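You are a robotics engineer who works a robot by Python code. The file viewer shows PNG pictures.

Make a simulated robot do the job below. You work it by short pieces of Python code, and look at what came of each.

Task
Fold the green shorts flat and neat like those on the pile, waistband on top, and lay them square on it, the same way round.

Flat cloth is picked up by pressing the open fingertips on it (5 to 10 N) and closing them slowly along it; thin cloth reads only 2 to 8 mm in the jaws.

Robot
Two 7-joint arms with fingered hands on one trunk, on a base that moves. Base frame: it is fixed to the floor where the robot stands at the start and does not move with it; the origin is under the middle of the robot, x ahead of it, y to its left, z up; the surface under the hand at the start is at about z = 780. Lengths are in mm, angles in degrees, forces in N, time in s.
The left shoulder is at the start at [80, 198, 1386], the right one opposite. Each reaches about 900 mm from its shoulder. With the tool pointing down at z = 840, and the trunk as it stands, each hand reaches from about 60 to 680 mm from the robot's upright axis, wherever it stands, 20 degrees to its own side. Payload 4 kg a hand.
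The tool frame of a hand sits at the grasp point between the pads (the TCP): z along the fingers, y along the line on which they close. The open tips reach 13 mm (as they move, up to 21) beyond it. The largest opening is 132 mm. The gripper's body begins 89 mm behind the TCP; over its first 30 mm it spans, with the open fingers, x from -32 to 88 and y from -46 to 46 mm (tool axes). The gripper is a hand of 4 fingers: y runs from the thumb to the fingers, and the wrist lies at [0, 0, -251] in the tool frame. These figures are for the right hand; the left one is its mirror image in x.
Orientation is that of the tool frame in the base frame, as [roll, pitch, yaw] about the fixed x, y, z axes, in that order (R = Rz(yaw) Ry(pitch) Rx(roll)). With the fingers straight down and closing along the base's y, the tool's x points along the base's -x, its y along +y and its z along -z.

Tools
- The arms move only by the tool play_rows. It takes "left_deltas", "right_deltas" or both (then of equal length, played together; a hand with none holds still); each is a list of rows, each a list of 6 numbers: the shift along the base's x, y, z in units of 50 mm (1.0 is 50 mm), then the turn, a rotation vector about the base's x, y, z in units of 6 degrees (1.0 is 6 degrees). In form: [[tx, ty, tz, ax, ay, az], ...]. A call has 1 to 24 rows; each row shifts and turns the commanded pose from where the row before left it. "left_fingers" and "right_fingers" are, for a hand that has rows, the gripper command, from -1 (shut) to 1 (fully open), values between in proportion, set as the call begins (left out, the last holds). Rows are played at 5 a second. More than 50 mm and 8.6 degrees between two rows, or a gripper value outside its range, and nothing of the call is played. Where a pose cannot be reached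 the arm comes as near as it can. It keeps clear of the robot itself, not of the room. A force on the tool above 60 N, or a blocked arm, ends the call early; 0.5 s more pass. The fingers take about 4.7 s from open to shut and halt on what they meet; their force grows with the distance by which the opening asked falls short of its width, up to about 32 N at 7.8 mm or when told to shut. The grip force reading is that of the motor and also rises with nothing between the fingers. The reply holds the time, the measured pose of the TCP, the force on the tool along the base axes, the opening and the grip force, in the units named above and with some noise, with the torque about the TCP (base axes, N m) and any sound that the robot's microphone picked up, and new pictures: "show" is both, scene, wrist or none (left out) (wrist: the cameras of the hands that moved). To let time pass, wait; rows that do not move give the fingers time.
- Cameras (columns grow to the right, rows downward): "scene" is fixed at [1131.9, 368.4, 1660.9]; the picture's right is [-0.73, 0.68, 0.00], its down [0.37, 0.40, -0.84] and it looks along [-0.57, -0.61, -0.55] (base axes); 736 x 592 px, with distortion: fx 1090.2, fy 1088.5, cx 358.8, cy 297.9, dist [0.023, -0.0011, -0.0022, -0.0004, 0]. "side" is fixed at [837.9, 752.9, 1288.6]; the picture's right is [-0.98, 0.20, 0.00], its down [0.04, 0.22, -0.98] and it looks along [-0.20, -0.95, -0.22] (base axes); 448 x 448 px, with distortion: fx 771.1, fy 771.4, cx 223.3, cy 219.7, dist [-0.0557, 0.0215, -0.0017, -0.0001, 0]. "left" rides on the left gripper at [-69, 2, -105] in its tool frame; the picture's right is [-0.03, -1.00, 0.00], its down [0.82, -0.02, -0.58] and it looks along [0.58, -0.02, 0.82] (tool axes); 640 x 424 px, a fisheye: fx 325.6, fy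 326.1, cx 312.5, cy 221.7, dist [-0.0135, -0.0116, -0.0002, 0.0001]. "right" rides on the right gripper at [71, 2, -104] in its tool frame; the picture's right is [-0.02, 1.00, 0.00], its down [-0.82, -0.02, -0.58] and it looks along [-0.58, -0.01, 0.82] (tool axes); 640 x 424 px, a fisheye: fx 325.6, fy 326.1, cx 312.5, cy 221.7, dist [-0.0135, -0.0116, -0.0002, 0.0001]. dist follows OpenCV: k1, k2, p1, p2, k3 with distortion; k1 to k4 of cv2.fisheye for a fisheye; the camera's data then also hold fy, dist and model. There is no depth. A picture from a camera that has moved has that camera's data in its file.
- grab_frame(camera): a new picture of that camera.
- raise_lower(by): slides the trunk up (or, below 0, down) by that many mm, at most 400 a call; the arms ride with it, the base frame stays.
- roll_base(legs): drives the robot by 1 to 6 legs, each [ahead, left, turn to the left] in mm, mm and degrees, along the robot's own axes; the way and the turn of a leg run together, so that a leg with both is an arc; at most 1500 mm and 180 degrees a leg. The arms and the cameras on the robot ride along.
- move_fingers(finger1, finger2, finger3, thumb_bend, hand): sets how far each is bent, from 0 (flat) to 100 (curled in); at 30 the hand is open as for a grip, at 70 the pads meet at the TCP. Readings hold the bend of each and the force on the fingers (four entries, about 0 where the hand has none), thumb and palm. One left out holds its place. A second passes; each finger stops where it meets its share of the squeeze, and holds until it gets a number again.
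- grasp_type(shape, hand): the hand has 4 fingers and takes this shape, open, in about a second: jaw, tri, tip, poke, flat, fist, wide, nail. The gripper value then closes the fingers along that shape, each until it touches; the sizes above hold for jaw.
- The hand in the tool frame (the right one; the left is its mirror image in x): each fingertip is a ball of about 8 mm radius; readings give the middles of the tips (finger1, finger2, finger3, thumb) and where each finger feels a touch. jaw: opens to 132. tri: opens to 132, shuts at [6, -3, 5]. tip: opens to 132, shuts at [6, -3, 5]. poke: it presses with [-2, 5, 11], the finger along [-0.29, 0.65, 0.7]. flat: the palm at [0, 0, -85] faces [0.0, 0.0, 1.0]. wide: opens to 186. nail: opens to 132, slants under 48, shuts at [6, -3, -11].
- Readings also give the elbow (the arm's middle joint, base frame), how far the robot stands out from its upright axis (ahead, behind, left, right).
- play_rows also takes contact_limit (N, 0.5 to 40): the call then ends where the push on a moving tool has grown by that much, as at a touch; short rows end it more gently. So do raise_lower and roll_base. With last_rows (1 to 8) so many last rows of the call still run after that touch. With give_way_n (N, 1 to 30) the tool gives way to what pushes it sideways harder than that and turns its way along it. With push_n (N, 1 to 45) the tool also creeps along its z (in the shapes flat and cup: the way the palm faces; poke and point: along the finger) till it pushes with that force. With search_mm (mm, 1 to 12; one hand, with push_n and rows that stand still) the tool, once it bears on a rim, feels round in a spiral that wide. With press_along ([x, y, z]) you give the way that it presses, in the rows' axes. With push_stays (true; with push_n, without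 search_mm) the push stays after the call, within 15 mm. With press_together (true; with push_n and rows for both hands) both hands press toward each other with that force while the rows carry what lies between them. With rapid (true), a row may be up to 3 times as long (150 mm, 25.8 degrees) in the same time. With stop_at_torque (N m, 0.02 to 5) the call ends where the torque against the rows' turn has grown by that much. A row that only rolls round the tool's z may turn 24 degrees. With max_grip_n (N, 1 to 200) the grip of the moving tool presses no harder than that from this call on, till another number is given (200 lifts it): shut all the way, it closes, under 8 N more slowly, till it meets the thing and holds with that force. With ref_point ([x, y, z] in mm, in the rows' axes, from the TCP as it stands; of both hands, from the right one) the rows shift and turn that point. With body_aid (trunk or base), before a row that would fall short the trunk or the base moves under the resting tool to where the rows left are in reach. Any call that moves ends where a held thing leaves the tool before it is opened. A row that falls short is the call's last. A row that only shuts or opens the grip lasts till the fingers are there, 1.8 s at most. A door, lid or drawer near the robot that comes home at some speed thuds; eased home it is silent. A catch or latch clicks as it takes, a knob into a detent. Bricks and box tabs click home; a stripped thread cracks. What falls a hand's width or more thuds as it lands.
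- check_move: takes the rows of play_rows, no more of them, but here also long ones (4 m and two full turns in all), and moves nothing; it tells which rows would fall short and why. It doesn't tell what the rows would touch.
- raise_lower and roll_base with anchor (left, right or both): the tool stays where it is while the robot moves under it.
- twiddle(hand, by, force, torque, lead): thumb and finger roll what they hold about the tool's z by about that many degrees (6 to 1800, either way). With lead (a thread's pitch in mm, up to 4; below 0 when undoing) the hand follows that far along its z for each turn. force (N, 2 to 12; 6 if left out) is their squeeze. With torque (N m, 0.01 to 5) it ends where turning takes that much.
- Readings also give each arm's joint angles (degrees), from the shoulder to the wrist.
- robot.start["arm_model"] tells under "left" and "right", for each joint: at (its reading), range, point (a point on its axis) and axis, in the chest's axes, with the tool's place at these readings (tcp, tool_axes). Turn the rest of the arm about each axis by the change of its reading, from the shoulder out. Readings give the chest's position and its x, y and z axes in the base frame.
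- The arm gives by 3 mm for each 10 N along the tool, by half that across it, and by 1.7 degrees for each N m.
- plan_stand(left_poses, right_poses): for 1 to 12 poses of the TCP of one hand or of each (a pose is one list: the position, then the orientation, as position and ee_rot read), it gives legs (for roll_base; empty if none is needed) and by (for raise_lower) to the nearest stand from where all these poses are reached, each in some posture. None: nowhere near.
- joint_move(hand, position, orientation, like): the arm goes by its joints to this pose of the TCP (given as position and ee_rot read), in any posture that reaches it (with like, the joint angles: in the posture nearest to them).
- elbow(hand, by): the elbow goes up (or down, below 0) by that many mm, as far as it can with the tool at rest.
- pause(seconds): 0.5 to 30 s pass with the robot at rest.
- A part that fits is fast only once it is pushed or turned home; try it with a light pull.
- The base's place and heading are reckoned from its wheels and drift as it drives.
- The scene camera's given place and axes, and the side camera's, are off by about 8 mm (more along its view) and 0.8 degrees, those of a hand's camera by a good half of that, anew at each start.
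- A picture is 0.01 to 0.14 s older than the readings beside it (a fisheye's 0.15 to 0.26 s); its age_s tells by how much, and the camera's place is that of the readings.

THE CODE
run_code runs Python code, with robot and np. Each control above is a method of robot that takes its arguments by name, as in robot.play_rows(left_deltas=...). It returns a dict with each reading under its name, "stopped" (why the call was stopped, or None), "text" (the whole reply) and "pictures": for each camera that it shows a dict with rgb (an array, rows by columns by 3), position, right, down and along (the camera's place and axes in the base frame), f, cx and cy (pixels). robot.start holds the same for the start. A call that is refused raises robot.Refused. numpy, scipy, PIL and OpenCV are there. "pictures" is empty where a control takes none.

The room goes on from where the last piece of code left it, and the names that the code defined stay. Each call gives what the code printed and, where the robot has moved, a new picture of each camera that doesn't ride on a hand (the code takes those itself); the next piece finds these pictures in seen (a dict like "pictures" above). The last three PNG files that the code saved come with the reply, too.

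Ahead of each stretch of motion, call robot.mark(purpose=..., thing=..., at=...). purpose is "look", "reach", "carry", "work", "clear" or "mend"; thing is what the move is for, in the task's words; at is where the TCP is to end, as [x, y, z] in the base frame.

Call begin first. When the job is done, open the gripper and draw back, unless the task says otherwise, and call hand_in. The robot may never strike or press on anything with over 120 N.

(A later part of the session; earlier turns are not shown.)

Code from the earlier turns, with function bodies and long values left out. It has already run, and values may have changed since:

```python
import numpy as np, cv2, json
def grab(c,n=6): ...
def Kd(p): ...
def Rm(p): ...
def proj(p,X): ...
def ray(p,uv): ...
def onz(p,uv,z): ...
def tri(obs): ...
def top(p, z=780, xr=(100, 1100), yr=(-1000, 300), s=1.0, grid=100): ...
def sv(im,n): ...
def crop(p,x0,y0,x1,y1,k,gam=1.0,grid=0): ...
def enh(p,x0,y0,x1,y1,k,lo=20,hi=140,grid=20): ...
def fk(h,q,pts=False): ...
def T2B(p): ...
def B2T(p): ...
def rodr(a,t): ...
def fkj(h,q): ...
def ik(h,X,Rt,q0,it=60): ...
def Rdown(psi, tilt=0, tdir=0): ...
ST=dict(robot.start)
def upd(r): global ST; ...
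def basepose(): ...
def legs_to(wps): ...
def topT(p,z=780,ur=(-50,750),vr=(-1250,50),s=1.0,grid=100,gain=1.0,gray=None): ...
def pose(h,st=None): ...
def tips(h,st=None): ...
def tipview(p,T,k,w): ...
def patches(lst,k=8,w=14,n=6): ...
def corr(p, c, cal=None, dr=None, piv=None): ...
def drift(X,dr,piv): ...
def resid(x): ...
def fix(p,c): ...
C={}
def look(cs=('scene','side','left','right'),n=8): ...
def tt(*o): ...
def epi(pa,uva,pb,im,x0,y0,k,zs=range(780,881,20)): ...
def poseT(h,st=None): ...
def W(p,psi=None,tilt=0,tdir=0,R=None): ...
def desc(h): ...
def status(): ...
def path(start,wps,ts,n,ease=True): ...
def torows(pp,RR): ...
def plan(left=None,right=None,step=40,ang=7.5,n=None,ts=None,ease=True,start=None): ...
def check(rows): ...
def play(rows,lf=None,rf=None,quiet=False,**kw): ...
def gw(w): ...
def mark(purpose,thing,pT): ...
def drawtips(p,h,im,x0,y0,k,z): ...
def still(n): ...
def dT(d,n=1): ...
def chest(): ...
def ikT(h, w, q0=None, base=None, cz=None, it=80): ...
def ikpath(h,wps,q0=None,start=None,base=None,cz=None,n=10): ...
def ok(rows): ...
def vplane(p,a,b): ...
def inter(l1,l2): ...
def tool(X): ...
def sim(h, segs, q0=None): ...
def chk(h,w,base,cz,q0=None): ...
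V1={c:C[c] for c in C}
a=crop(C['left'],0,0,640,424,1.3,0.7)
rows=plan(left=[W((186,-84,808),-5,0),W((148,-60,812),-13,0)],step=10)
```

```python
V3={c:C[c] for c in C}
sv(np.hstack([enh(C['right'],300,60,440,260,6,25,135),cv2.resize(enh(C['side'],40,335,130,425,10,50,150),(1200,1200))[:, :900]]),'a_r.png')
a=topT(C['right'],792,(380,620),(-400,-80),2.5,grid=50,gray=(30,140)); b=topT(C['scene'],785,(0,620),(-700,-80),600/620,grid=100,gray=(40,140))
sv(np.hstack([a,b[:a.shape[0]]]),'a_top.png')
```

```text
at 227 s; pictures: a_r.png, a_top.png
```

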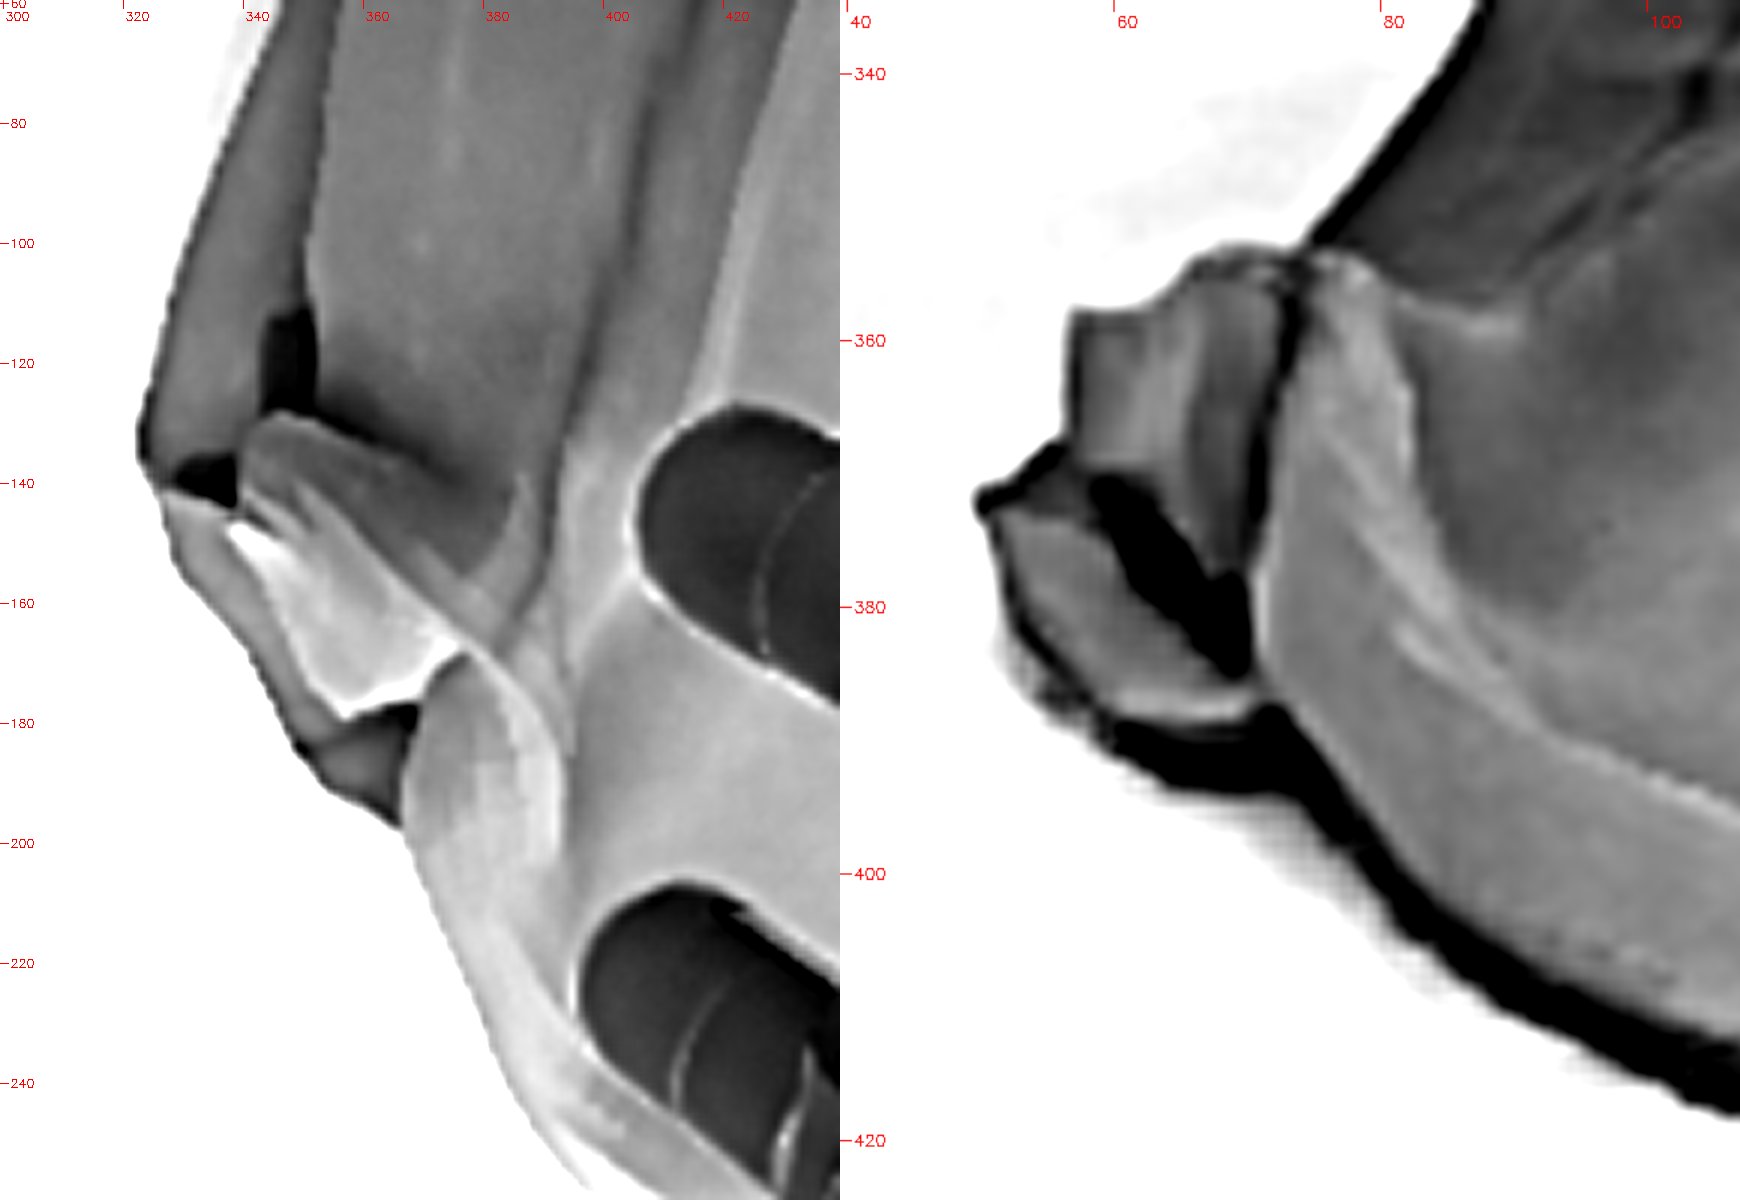

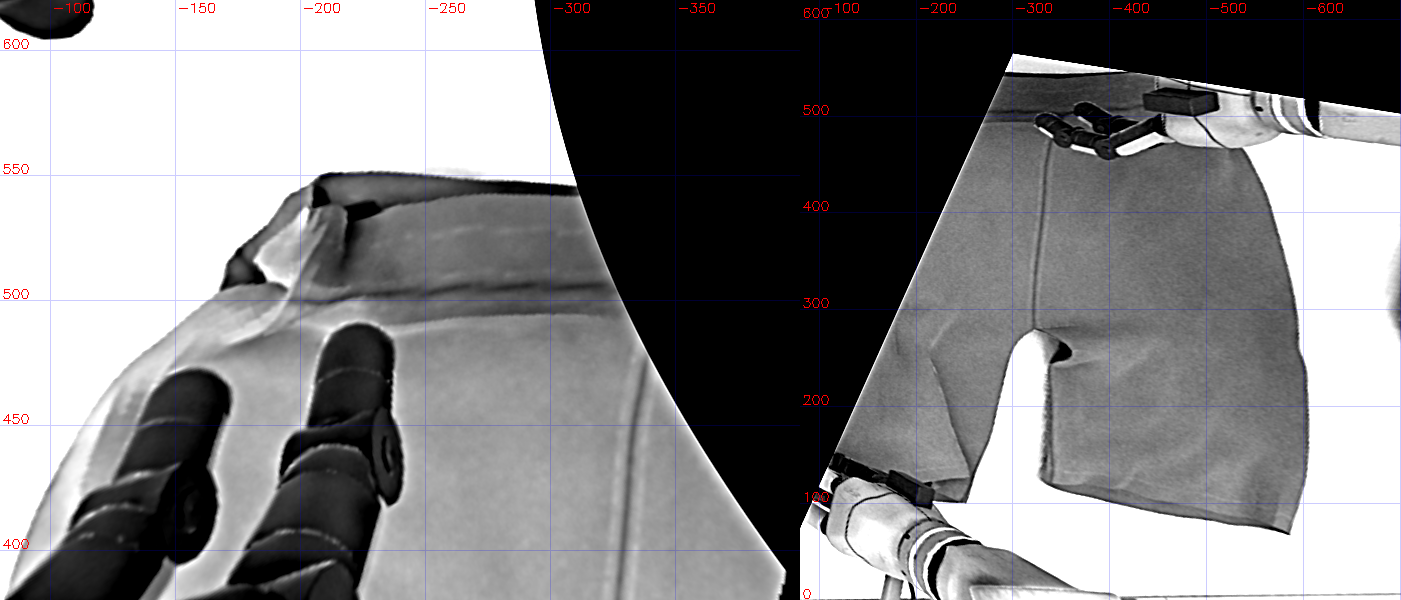

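```python
print('crest end',tt((C['right'],(344,129)),(C['side'],(57,358))))
print('lobe',tt((C['right'],(322,136)),(C['side'],(49.5,372))))
print('crest at line',tt((C['right'],(378,166)),(C['side'],(74,354))))
for cz in (1352,1320,1290,1260):
    print(cz,chk('right',W((537,-155,797),340,2,18),None,cz),chk('left',W((148,-60,810),-13),None,cz))
```

```text
crest end ([539.0, -224.0, 813.0], [1.1, 1.1])
lobe ([550.0, -209.0, 795.0], [0.9, 0.9])
crest at line ([510.0, -212.0, 826.0], [1.4, 1.4])
1352 ([-26, 122, -24, 4, 136, 124, -70], 480.4, 0.5) ([20, -19, 8, 116, 132, 131, -9], 0.0, 0.0)
1320 ([-26, 102, -24, 48, 157, 79, -49], 604.7, 56.9) ([20, -21, 13, 118, 125, 142, -17], 0.0, 0.0)
1290 ([-26, 65, -10, 24, 154, 91, -53], 26.3, 1.9) ([20, -23, 19, 119, 115, 154, -26], 0.0, 0.0)
1260 ([-26, 85, -18, 4, 159, 74, -46], 30.7, 6.0) ([20, -31, 37, 112, 108, 162, -33], 0.0, 0.0)
at 227 s; pictures: none, as the robot has not moved
```

```python
mark('reach','green shorts',(479,-155,797))
upd(robot.raise_lower(by=-45,anchor='left')); status()
rows=plan(right=[W((490,-185,846),322,3,45),W((472,-174,822),338,1,45),W((479,-155,808),340,0)],step=16); ok(rows)
play(rows,rf=gw(56))
print(B2T(tips('right')).round(0))
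look(['right','side'],4); sv(np.vstack([crop(C['right'],0,0,640,424,1.5,0.7),crop(C['side'],20,290,340,448,3,0.7)]),'a_w.png')
```

```text
t 228.1 stopped None base [ -66. -431.] 17.6 chest z 1308.7
left T[147.4, -60.6, 809.3] x=[0.97, -0.23, -0.01] z=[-0.01, 0.0, -1.0] w=0.0 gf=31.7 F=[1.5, 0.6, -0.4] ff=[0.0, 0.0, 0.1, 0.0, 0.0, 0.1] q=[21, -20, 12, 121, 120, 147, -21]
right T[548.5, -227.7, 860.4] x=[0.26, -0.97, -0.0] z=[0.1, 0.03, -0.99] w=70.1 gf=0.0 F=[-0.2, -0.5, 0.8] ff=[0.0, 0.1, 0.0, 0.1, 0.1, 0.1] q=[-21, 39, 19, 37, 143, 109, -12]
10 rows; every row is in reach
right joints allow a turn about the tool's z of: [220.0, -120.0]
t 230.6 stopped None base [ -66. -431.] 17.6 chest z 1308.7
left T[147.4, -60.2, 808.7] x=[0.97, -0.23, -0.01] z=[-0.01, -0.0, -1.0] w=0.0 gf=32.1 F=[1.3, 0.1, -0.9] ff=[0.0, 0.1, 0.0, 0.0, 0.0, 0.0] q=[21, -20, 12, 121, 120, 147, -21]
right T[477.7, -154.6, 807.1] x=[0.94, -0.34, -0.0] z=[-0.0, 0.0, -1.0] w=55.5 gf=0.0 F=[-0.2, 0.8, -0.2] ff=[0.0, 0.0, 0.0, 0.0, 0.0, 0.0] q=[-29, 61, -3, 18, 153, 91, -50]
[[ 483. -193.  802.]
 [ 448. -182.  802.]
 [ 473. -115.  801.]
 [ 506. -127.  802.]]
at 231 s; pictures: scene, side, a_w.png
```

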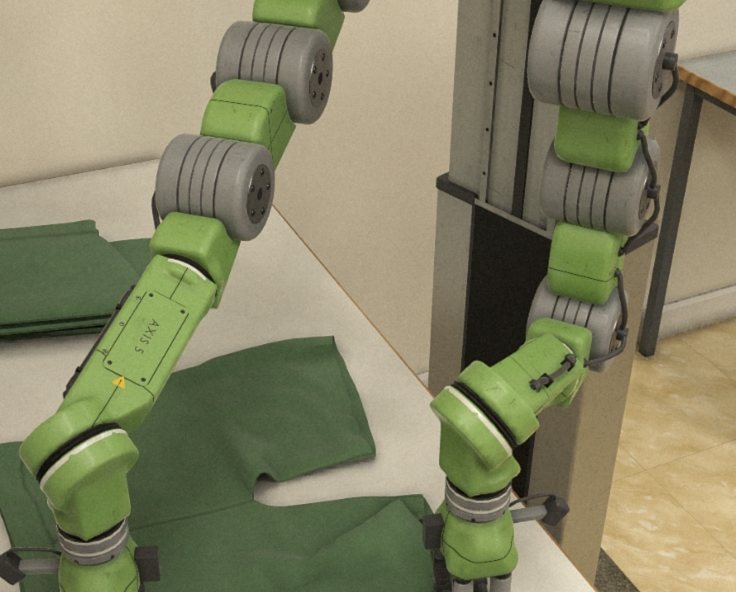

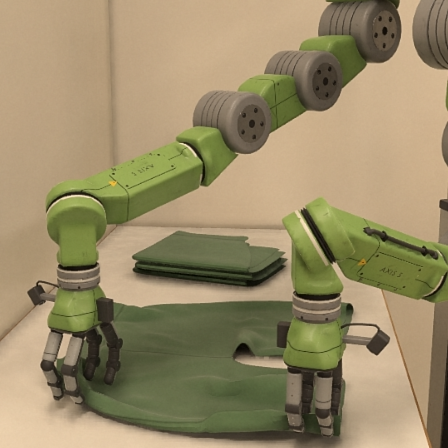

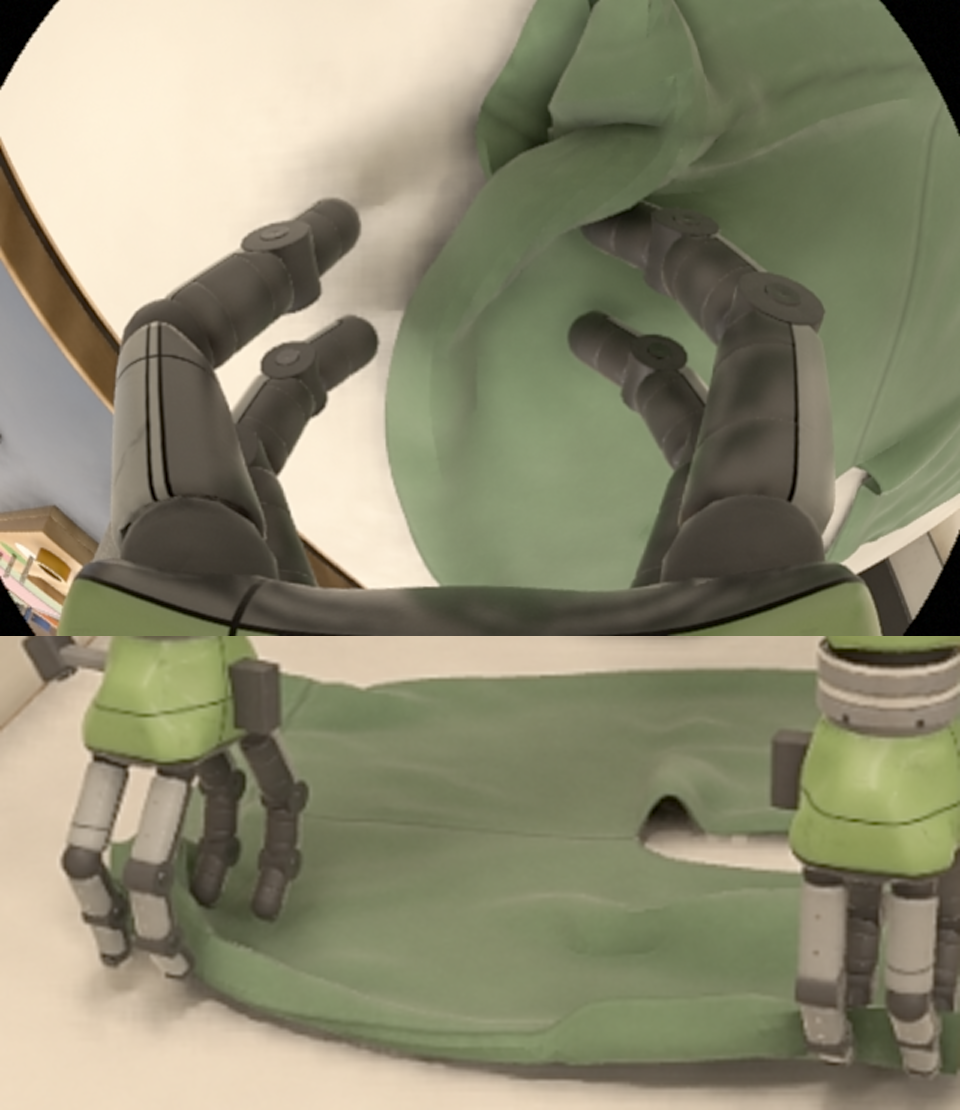

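```python
look(['right'],8); V4={c:C[c] for c in C}
sv(enh(C['right'],220,0,520,280,4,30,150),'a_r.png')
print('corner tip',tt((C['right'],(367,90)),(V3['right'],(357,179))))
print('back lobe end',tt((C['right'],(328,116)),(V3['right'],(353,191))))
print('fold end',tt((C['right'],(442,84)),(V3['right'],(378,168))))
```

```text
corner tip ([514.0, -185.0, 802.0], [3.8, 3.8])
back lobe end ([510.0, -170.0, 795.0], [6.4, 6.4])
fold end ([510.0, -207.0, 819.0], [0.2, 0.2])
at 231 s; pictures: a_r.png
```

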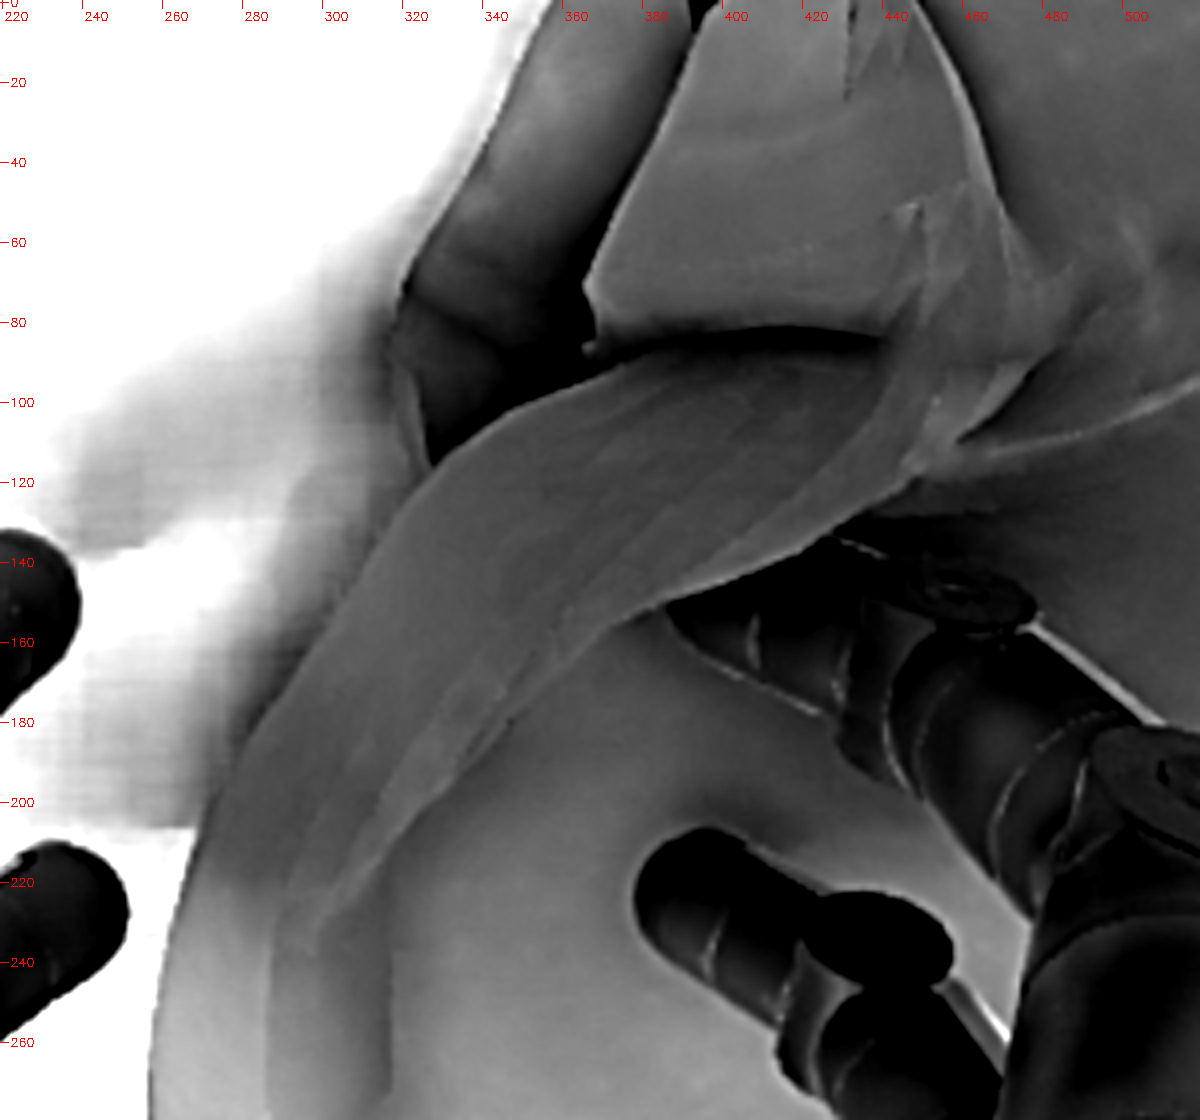

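```python
def torob(X,b):
    c,s=np.cos(np.radians(b[2])),np.sin(np.radians(b[2])); d=X[:2]-b[:2]; return np.array([c*d[0]+s*d[1],-s*d[0]+c*d[1],X[2]])
from scipy.optimize import least_squares
b1=np.array([-86,-352,0.5]); b2=np.array([-66,-431,17.6])
def tw(x,b):
    c,s=np.cos(np.radians(b[2])),np.sin(np.radians(b[2])); return np.array([b[0]+c*x[0]-s*x[1],b[1]+s*x[0]+c*x[1],x[2]])
for nm,p1,p2 in [('collar RF',(513,197),(436,177)),('collar LR',(722,276),(657,225))]:
    f=lambda x: np.r_[proj(C['scene'],T2B(tw(x,b1))[None])[0]-p1,proj(C['scene'],T2B(tw(x,b2))[None])[0]-p2]
    r=least_squares(f,[-50,0,1000]); print(nm,r.x.round(0),r.fun.round(1),tw(r.x,b2).round(0))
look(['scene'],3); sv(crop(C['scene'],400,150,680,592,2,0.8,20),'a_scene.png')
```

```text
collar RF [ -64. -141. 1001.] [ 0. -0.  0.  0.] [ -84. -585. 1001.]
collar LR [-167.  136. 1008.] [-0.1  2.  -0.2 -2.1] [-267. -352. 1008.]
at 231 s; pictures: a_scene.png
```

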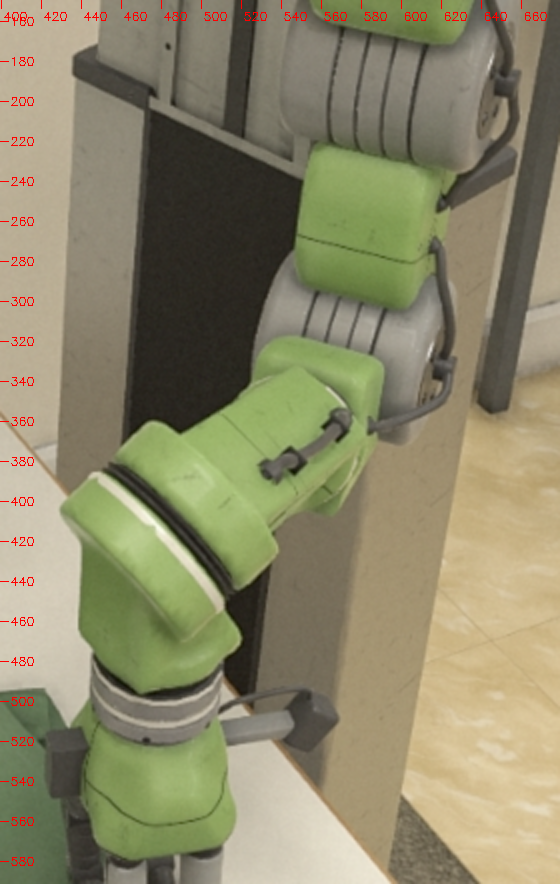

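```python
mark('work','green shorts',(521,-156,804))
upd(robot.roll_base(legs=[[40,0,0]],anchor='both')); status()
wp=[W((470,-168,815),339),W((470,-205,846),338),W((486,-232,835),338),W((492,-229,806),338),W((526,-190,803),340),W((522,-157,804),343)]
rows=plan(right=wp,step=14); ok(rows)
play(rows)
print(B2T(tips('right')).round(0))
look(['right','side'],4); sv(np.vstack([crop(C['right'],0,0,640,424,1.5,0.7),crop(C['side'],20,290,340,448,3,0.7)]),'a_w.png')
```

```text
t 232.3 stopped None base [ -27. -413.] 17.7 chest z 1308.7
left T[146.5, -60.2, 809.4] x=[0.97, -0.23, -0.0] z=[-0.0, 0.0, -1.0] w=0.0 gf=31.8 F=[1.7, 0.0, -0.1] ff=[0.2, 0.1, 0.0, 0.1, 0.0, 0.0] q=[24, -26, 11, 126, 123, 144, -23]
right T[477.2, -155.4, 808.4] x=[0.94, -0.34, -0.0] z=[0.0, 0.0, -1.0] w=55.5 gf=0.2 F=[0.5, 1.4, -0.9] ff=[0.1, 0.0, 0.0, 0.1, 0.1, 0.0] q=[-31, 36, 21, 31, 147, 106, -54]
18 rows; every row is in reach
right joints allow a turn about the tool's z of: [220.0, -120.0]
t 236.2 stopped None base [ -27. -413.] 17.7 chest z 1308.7
left T[147.3, -59.8, 809.1] x=[0.97, -0.23, -0.01] z=[-0.01, -0.0, -1.0] w=0.0 gf=32.2 F=[0.6, 0.1, -0.2] ff=[0.1, 0.1, 0.1, 0.0, 0.0, 0.0] q=[24, -26, 11, 126, 123, 144, -23]
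right T[523.0, -156.4, 803.8] x=[0.95, -0.3, 0.0] z=[-0.0, -0.0, -1.0] w=56.0 gf=0.2 F=[0.6, -0.5, -0.5] ff=[0.0, 0.0, 0.0, 0.0, 0.1, 0.0] q=[-28, 55, 3, 20, 152, 93, -55]
[[ 530. -196.  800.]
 [ 495. -186.  799.]
 [ 517. -117.  798.]
 [ 550. -127.  799.]]
at 236 s; pictures: scene, side, a_w.png
```

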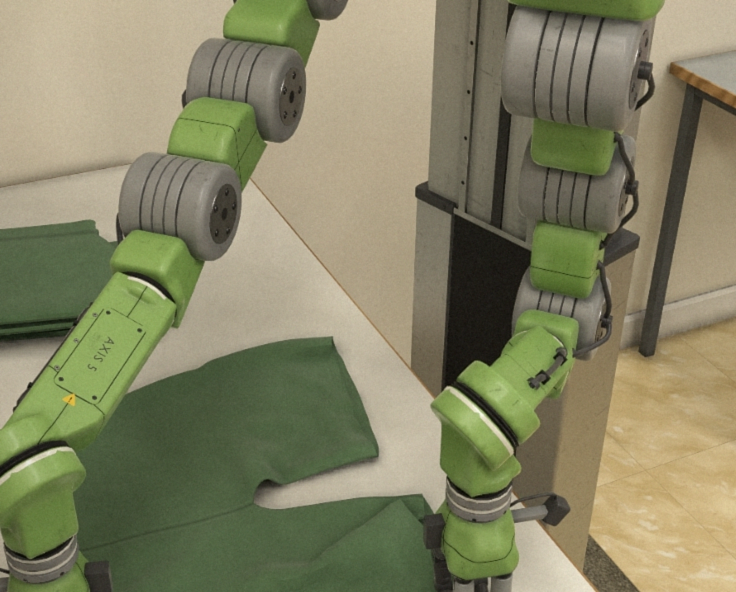

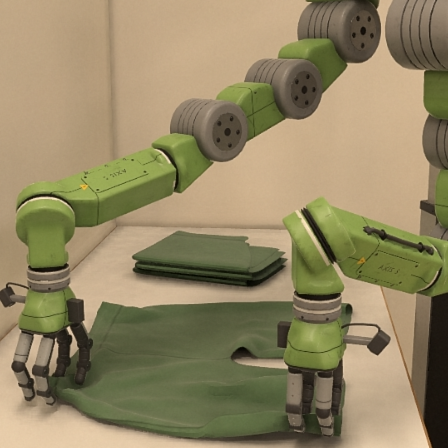

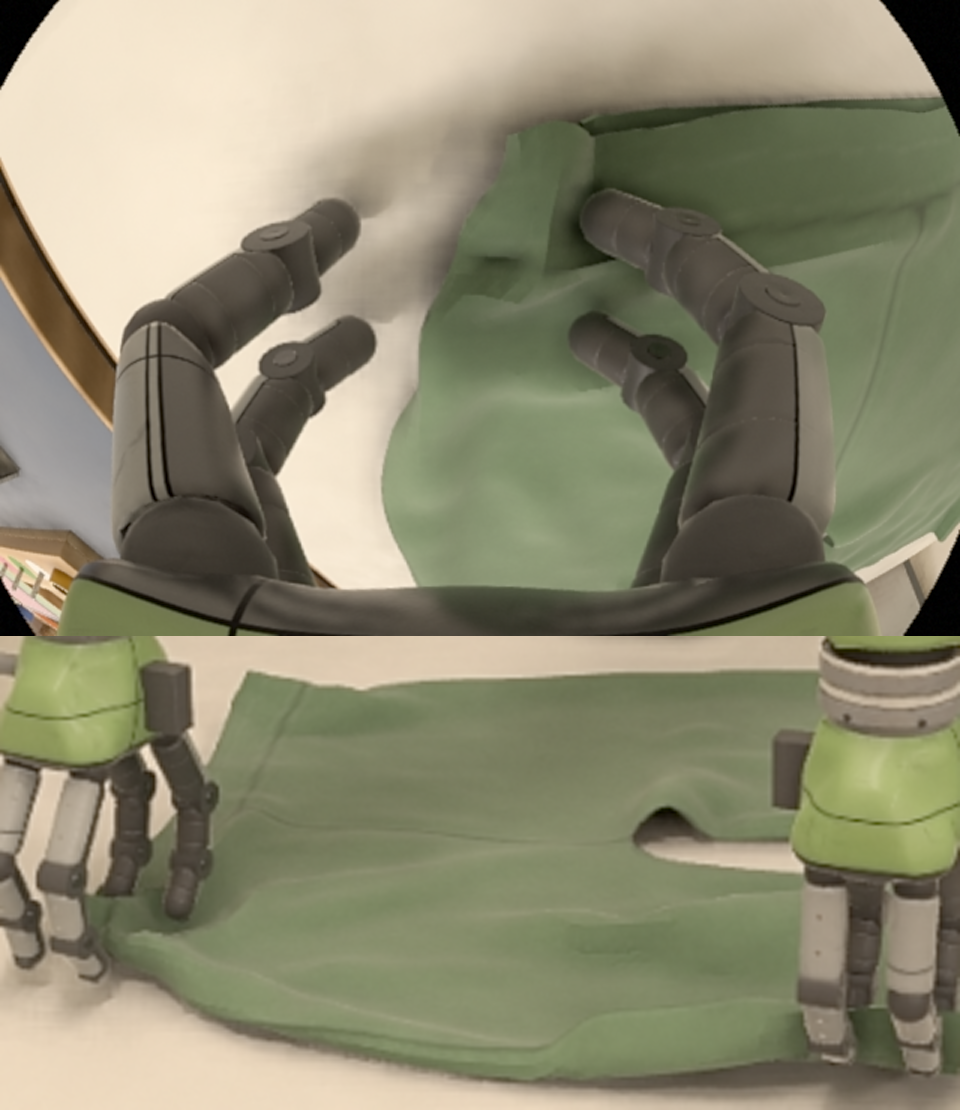

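```python
look(n=8); V5={c:C[c] for c in C}
a=topT(C['right'],787,(380,620),(-420,-80),2.5,grid=50,gray=(30,150)); b=topT(C['scene'],785,(0,620),(-700,-80),600/620,grid=100,gray=(40,140))
sv(np.hstack([a,b[:a.shape[0]]]),'a_top.png')
sv(enh(C['right'],240,50,500,300,4,30,150),'a_r.png')
sv(topT(C['side'],785,(0,640),(-720,0),1.5,grid=50,gray=(60,170)),'a_side.png')
```

```text
at 236 s; pictures: a_top.png, a_r.png, a_side.png
```

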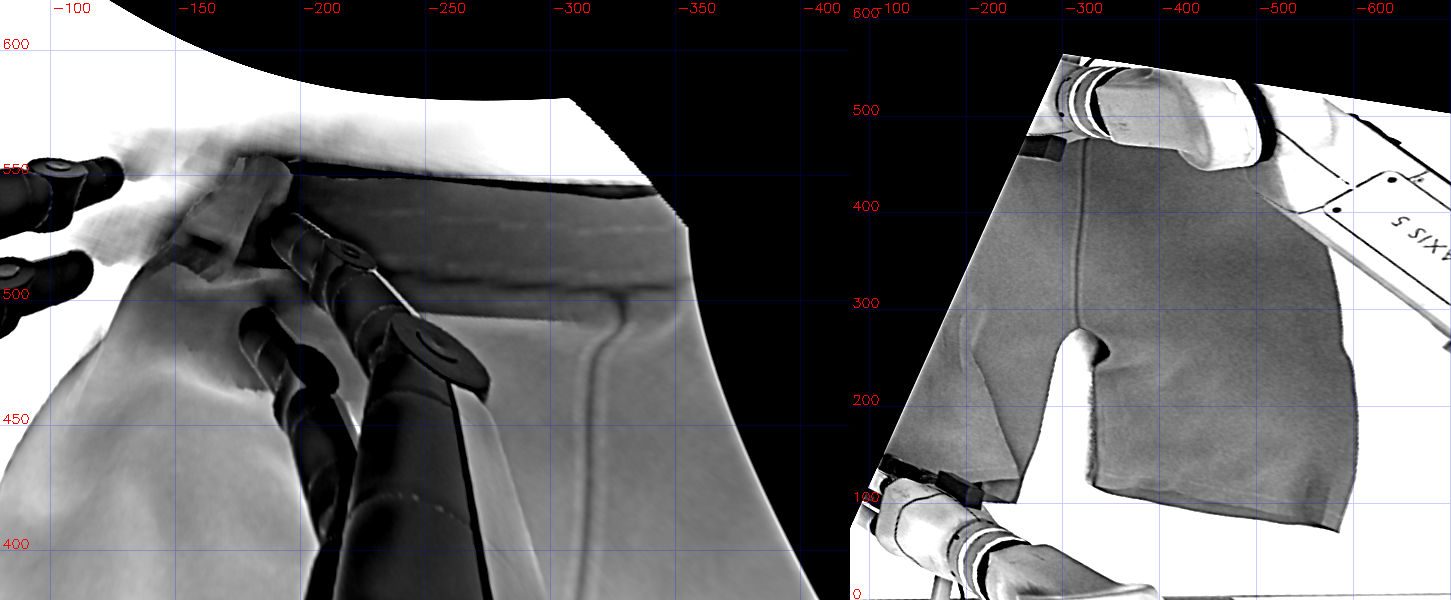

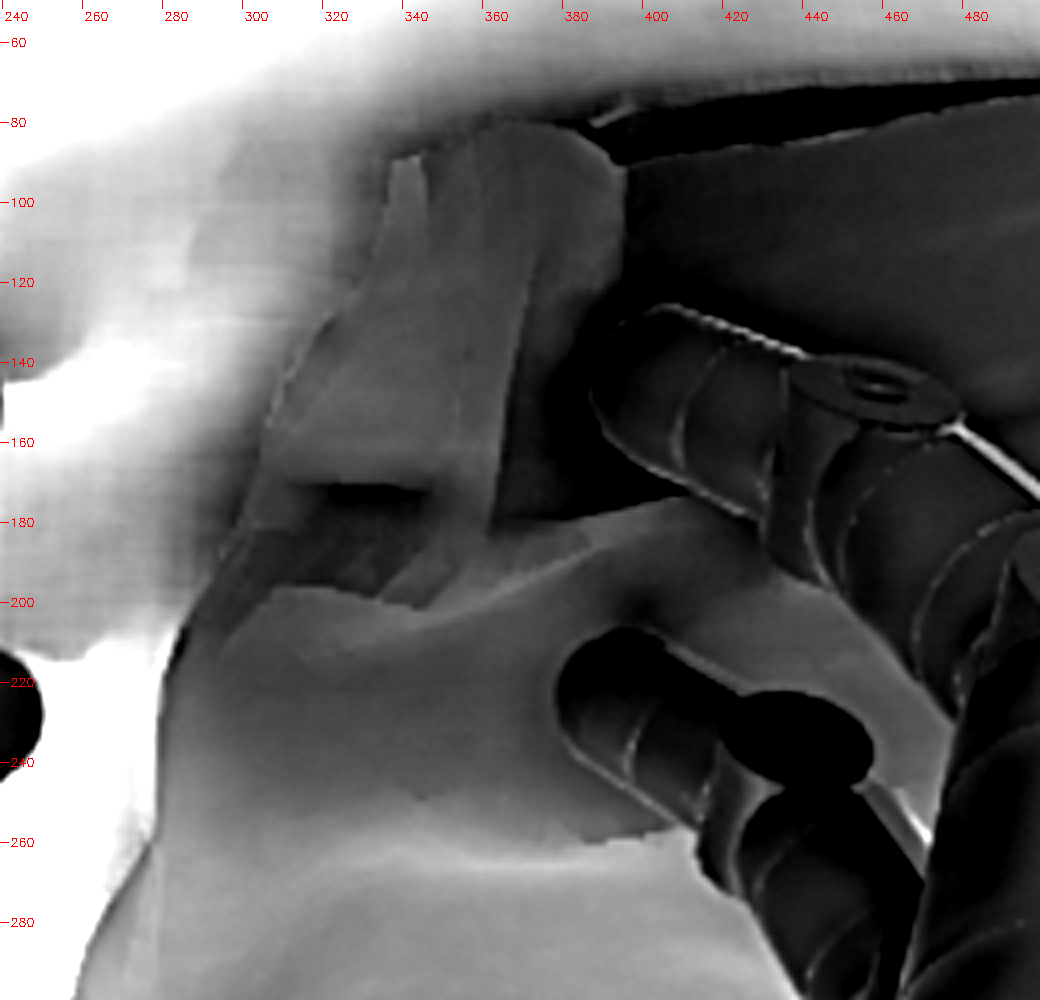

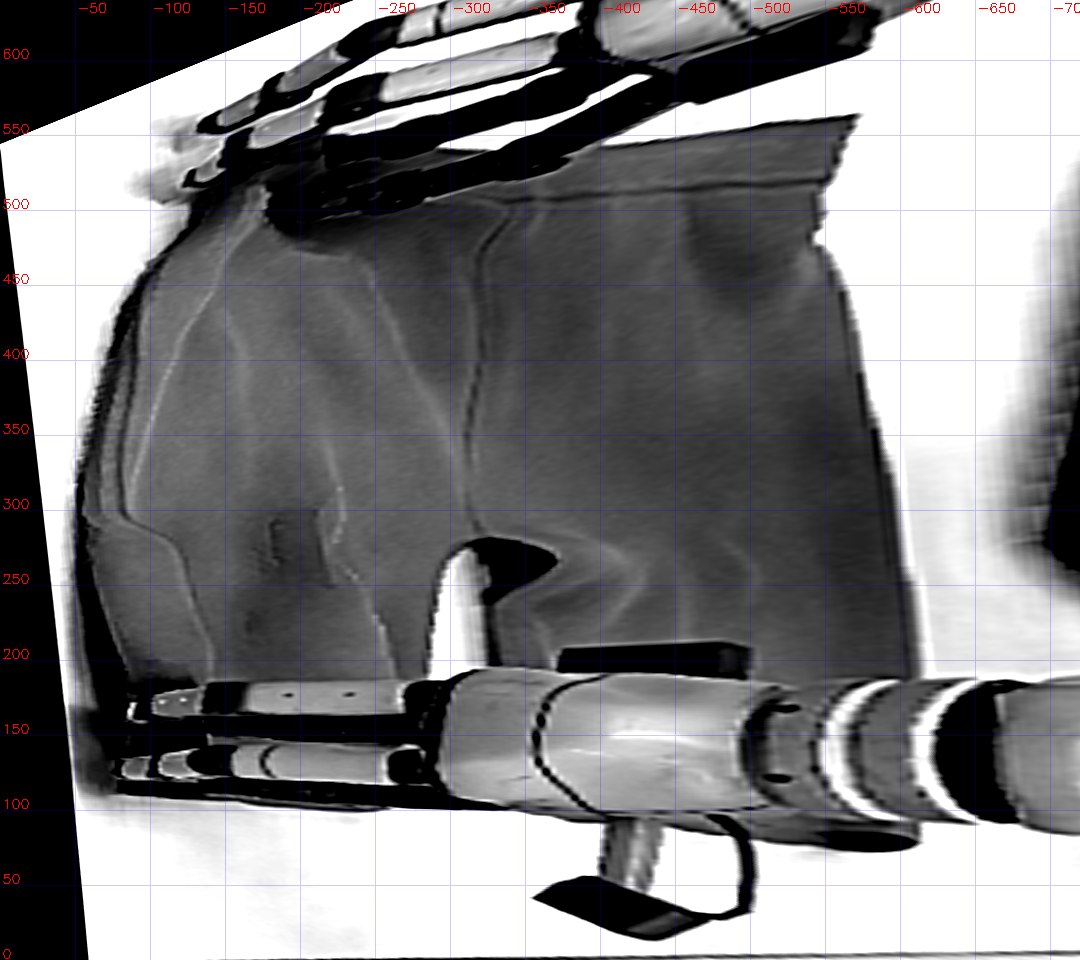

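```python
mark('reach','green shorts',(518,-168,796))
rows=plan(right=[W((523,-147,802),343)],n=3)
play(rows,quiet=True)
play({'right':still(5)},push_n=7)
t0=B2T(tips('right')); print(t0.round(0))
play({'right':np.vstack([dT((-6.5,-21,0),9),still(3)])},rf=-1,push_n=7)
print(B2T(tips('right')).round(0))
look(['right','side'],4); sv(np.vstack([crop(C['right'],0,0,640,424,1.5,0.7),crop(C['side'],20,290,340,448,3,0.7)]),'a_w.png')
```

```text
right joints allow a turn about the tool's z of: [0.0, 0.0]
right hand out of reach, approached as far as the arm can: row 1 (row 1: the arm is stretched; short by 0.0 mm and 0.0 degrees)
right joints allow a turn about the tool's z of: [10.0, -20.0]
t 238.4 stopped None base [ -27. -413.] 17.7 chest z 1309.1
left T[147.3, -59.9, 809.2] x=[0.97, -0.23, -0.01] z=[-0.01, -0.0, -1.0] w=0.0 gf=31.7 F=[1.0, 0.5, 0.8] ff=[0.0, 0.1, 0.0, 0.0, 0.0, 0.0] q=[24, -27, 13, 125, 123, 143, -22]
right T[521.1, -148.5, 801.7] x=[0.96, -0.29, 0.0] z=[0.0, 0.0, -1.0] w=56.0 gf=0.0 F=[0.7, 0.3, 0.5] ff=[0.0, 0.0, 0.0, 0.1, 0.0, 0.0] q=[-29, 66, -9, 16, 155, 86, -52]
[[ 528. -188.  797.]
 [ 493. -178.  797.]
 [ 514. -109.  796.]
 [ 548. -119.  797.]]
right joints allow a turn about the tool's z of: [220.0, -120.0]
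t 241.3 stopped None base [ -27. -413.] 17.7 chest z 1309.0
left T[147.3, -60.0, 809.1] x=[0.97, -0.23, -0.01] z=[-0.01, -0.0, -1.0] w=0.0 gf=31.4 F=[0.6, 0.7, 0.0] ff=[0.0, 0.0, 0.0, 0.0, 0.0, 0.1] q=[24, -27, 13, 125, 123, 143, -22]
right T[514.7, -169.4, 798.6] x=[0.96, -0.29, 0.0] z=[0.0, 0.0, -1.0] w=0.0 gf=32.0 F=[0.4, 2.4, 4.8] ff=[0.0, 0.0, 0.0, 0.1, 0.1, 0.0] q=[-28, 47, 24, 1, 155, 86, -53]
[[ 528. -187.  793.]
 [ 495. -172.  793.]
 [ 499. -156.  793.]
 [ 533. -171.  793.]]
at 241 s; pictures: scene, side, a_w.png
```

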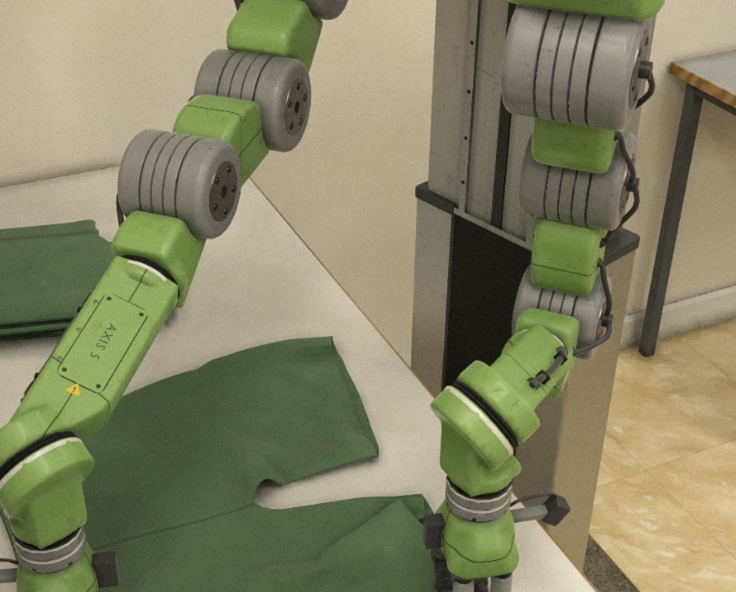

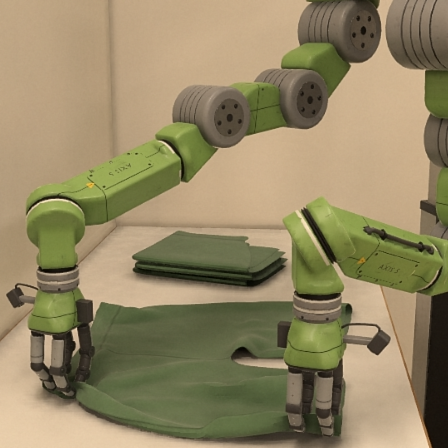

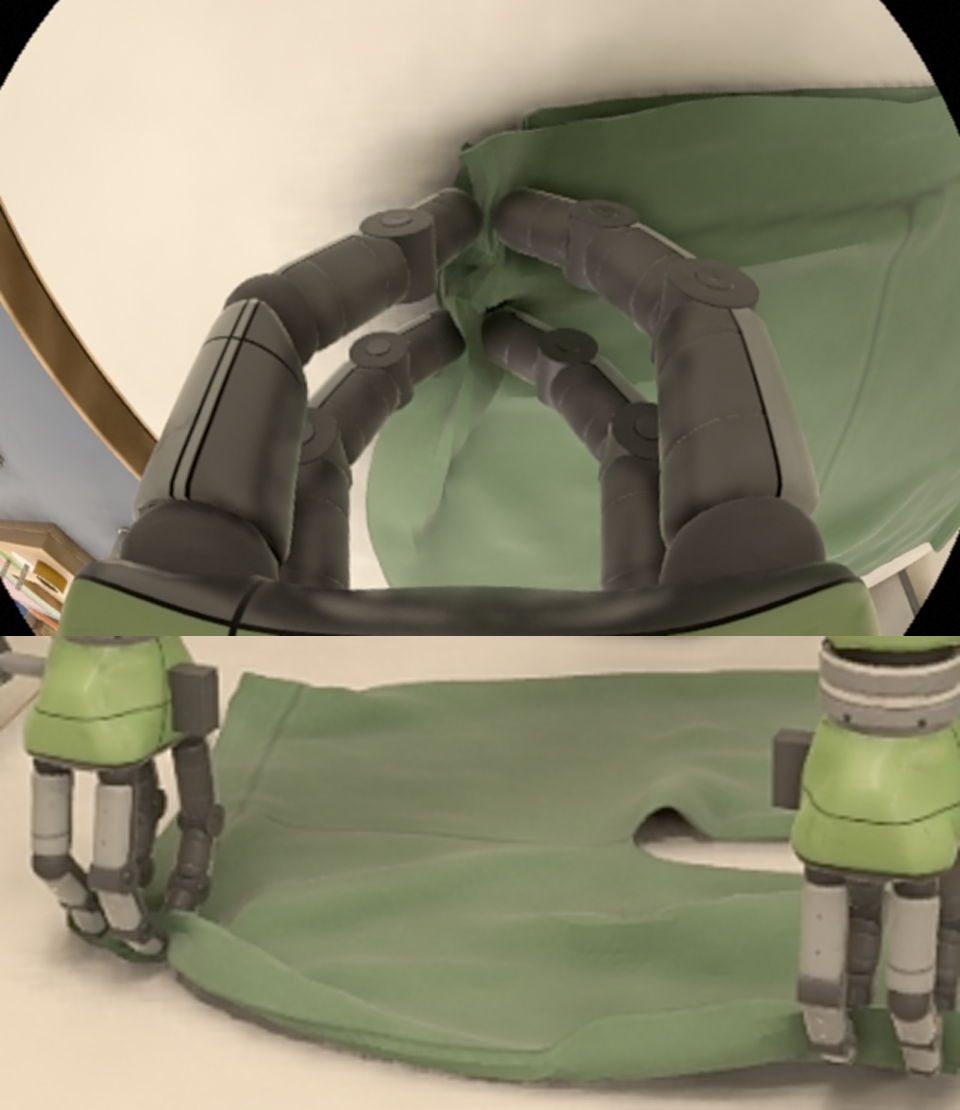

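```python
look(['right','side'],8)
sv(enh(C['right'],240,50,460,300,4.5,20,130),'a_r.png')
sv(enh(C['side'],25,340,125,420,10,40,150),'a_side.png')
print(ST['right_fingertips']); print(ST['text'])
```

```text
[[17.7, 12.6, 5.2], [-17.8, 8.1, 5.2], [-18.9, -8.2, 6.0], [17.5, -3.6, 5.7]]
clock: 241.3
left_position: [541.3, -101.7, 809.1]
left_ee_rot: [179.9, 0.3, -30.9]
left_force: [0.8, 0.5, 0.0]
left_mean force: [1.07, 0.38, 0.19]
left_moment: [-0.34, 0.15, 0.02]
left_grip_width: 0.0
left_gripper_force: 31.4
left_shape: jaw
left_bend: [68.0, 68.0, 72.0, 70.0]
left_finger forces: [0.0, 0.0, 0.0, 0.0, 0.0, 0.1]
left_fingertips: [[-18.3, 13.0, 3.0], [17.8, 12.4, 4.0], [17.2, -3.1, 3.9], [-18.0, -1.5, 4.0]]
left_joint angles: [24.5, -27.3, 12.7, 125.1, 123.3, 143.3, -22.1]
left_elbow: [269.0, -227.0, 988.0]
right_position: [858.4, -317.1, 798.6]
right_ee_rot: [-179.8, -0.1, -34.4]
right_force: [1.1, 2.2, 4.8]
right_mean force: [0.43, 1.95, 5.82]
right_moment: [-0.25, 0.08, 0.04]
right_grip_width: 0.0
right_gripper_force: 32.0
right_shape: jaw
right_bend: [67.0, 70.0, 69.0, 70.0]
right_finger forces: [0.0, 0.0, 0.0, 0.1, 0.1, 0.0]
right_fingertips: [[17.7, 12.6, 5.2], [-17.8, 8.1, 5.2], [-18.9, -8.2, 6.0], [17.5, -3.6, 5.7]]
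right_joint angles: [-27.7, 47.3, 24.1, 1.3, 155.0, 86.0, -52.8]
right_elbow: [607.0, -450.0, 1175.9]
right joints allow a turn about the tool's z of: [220.0, -120.0]
trunk travel left (down, up): [-718.0, 122.0]
robot x, y, heading: [268.5, -386.0, 0.1]
stands out: [670.0, 280.0, 340.0, 290.0]
chest position: [269.0, -388.4, 1309.0]
chest axes: [[1.0, 0.0019, -0.0015], [-0.0019, 1.0, -0.0008], [0.0015, 0.0008, 1.0]]
at 241 s; pictures: a_r.png, a_side.png
```

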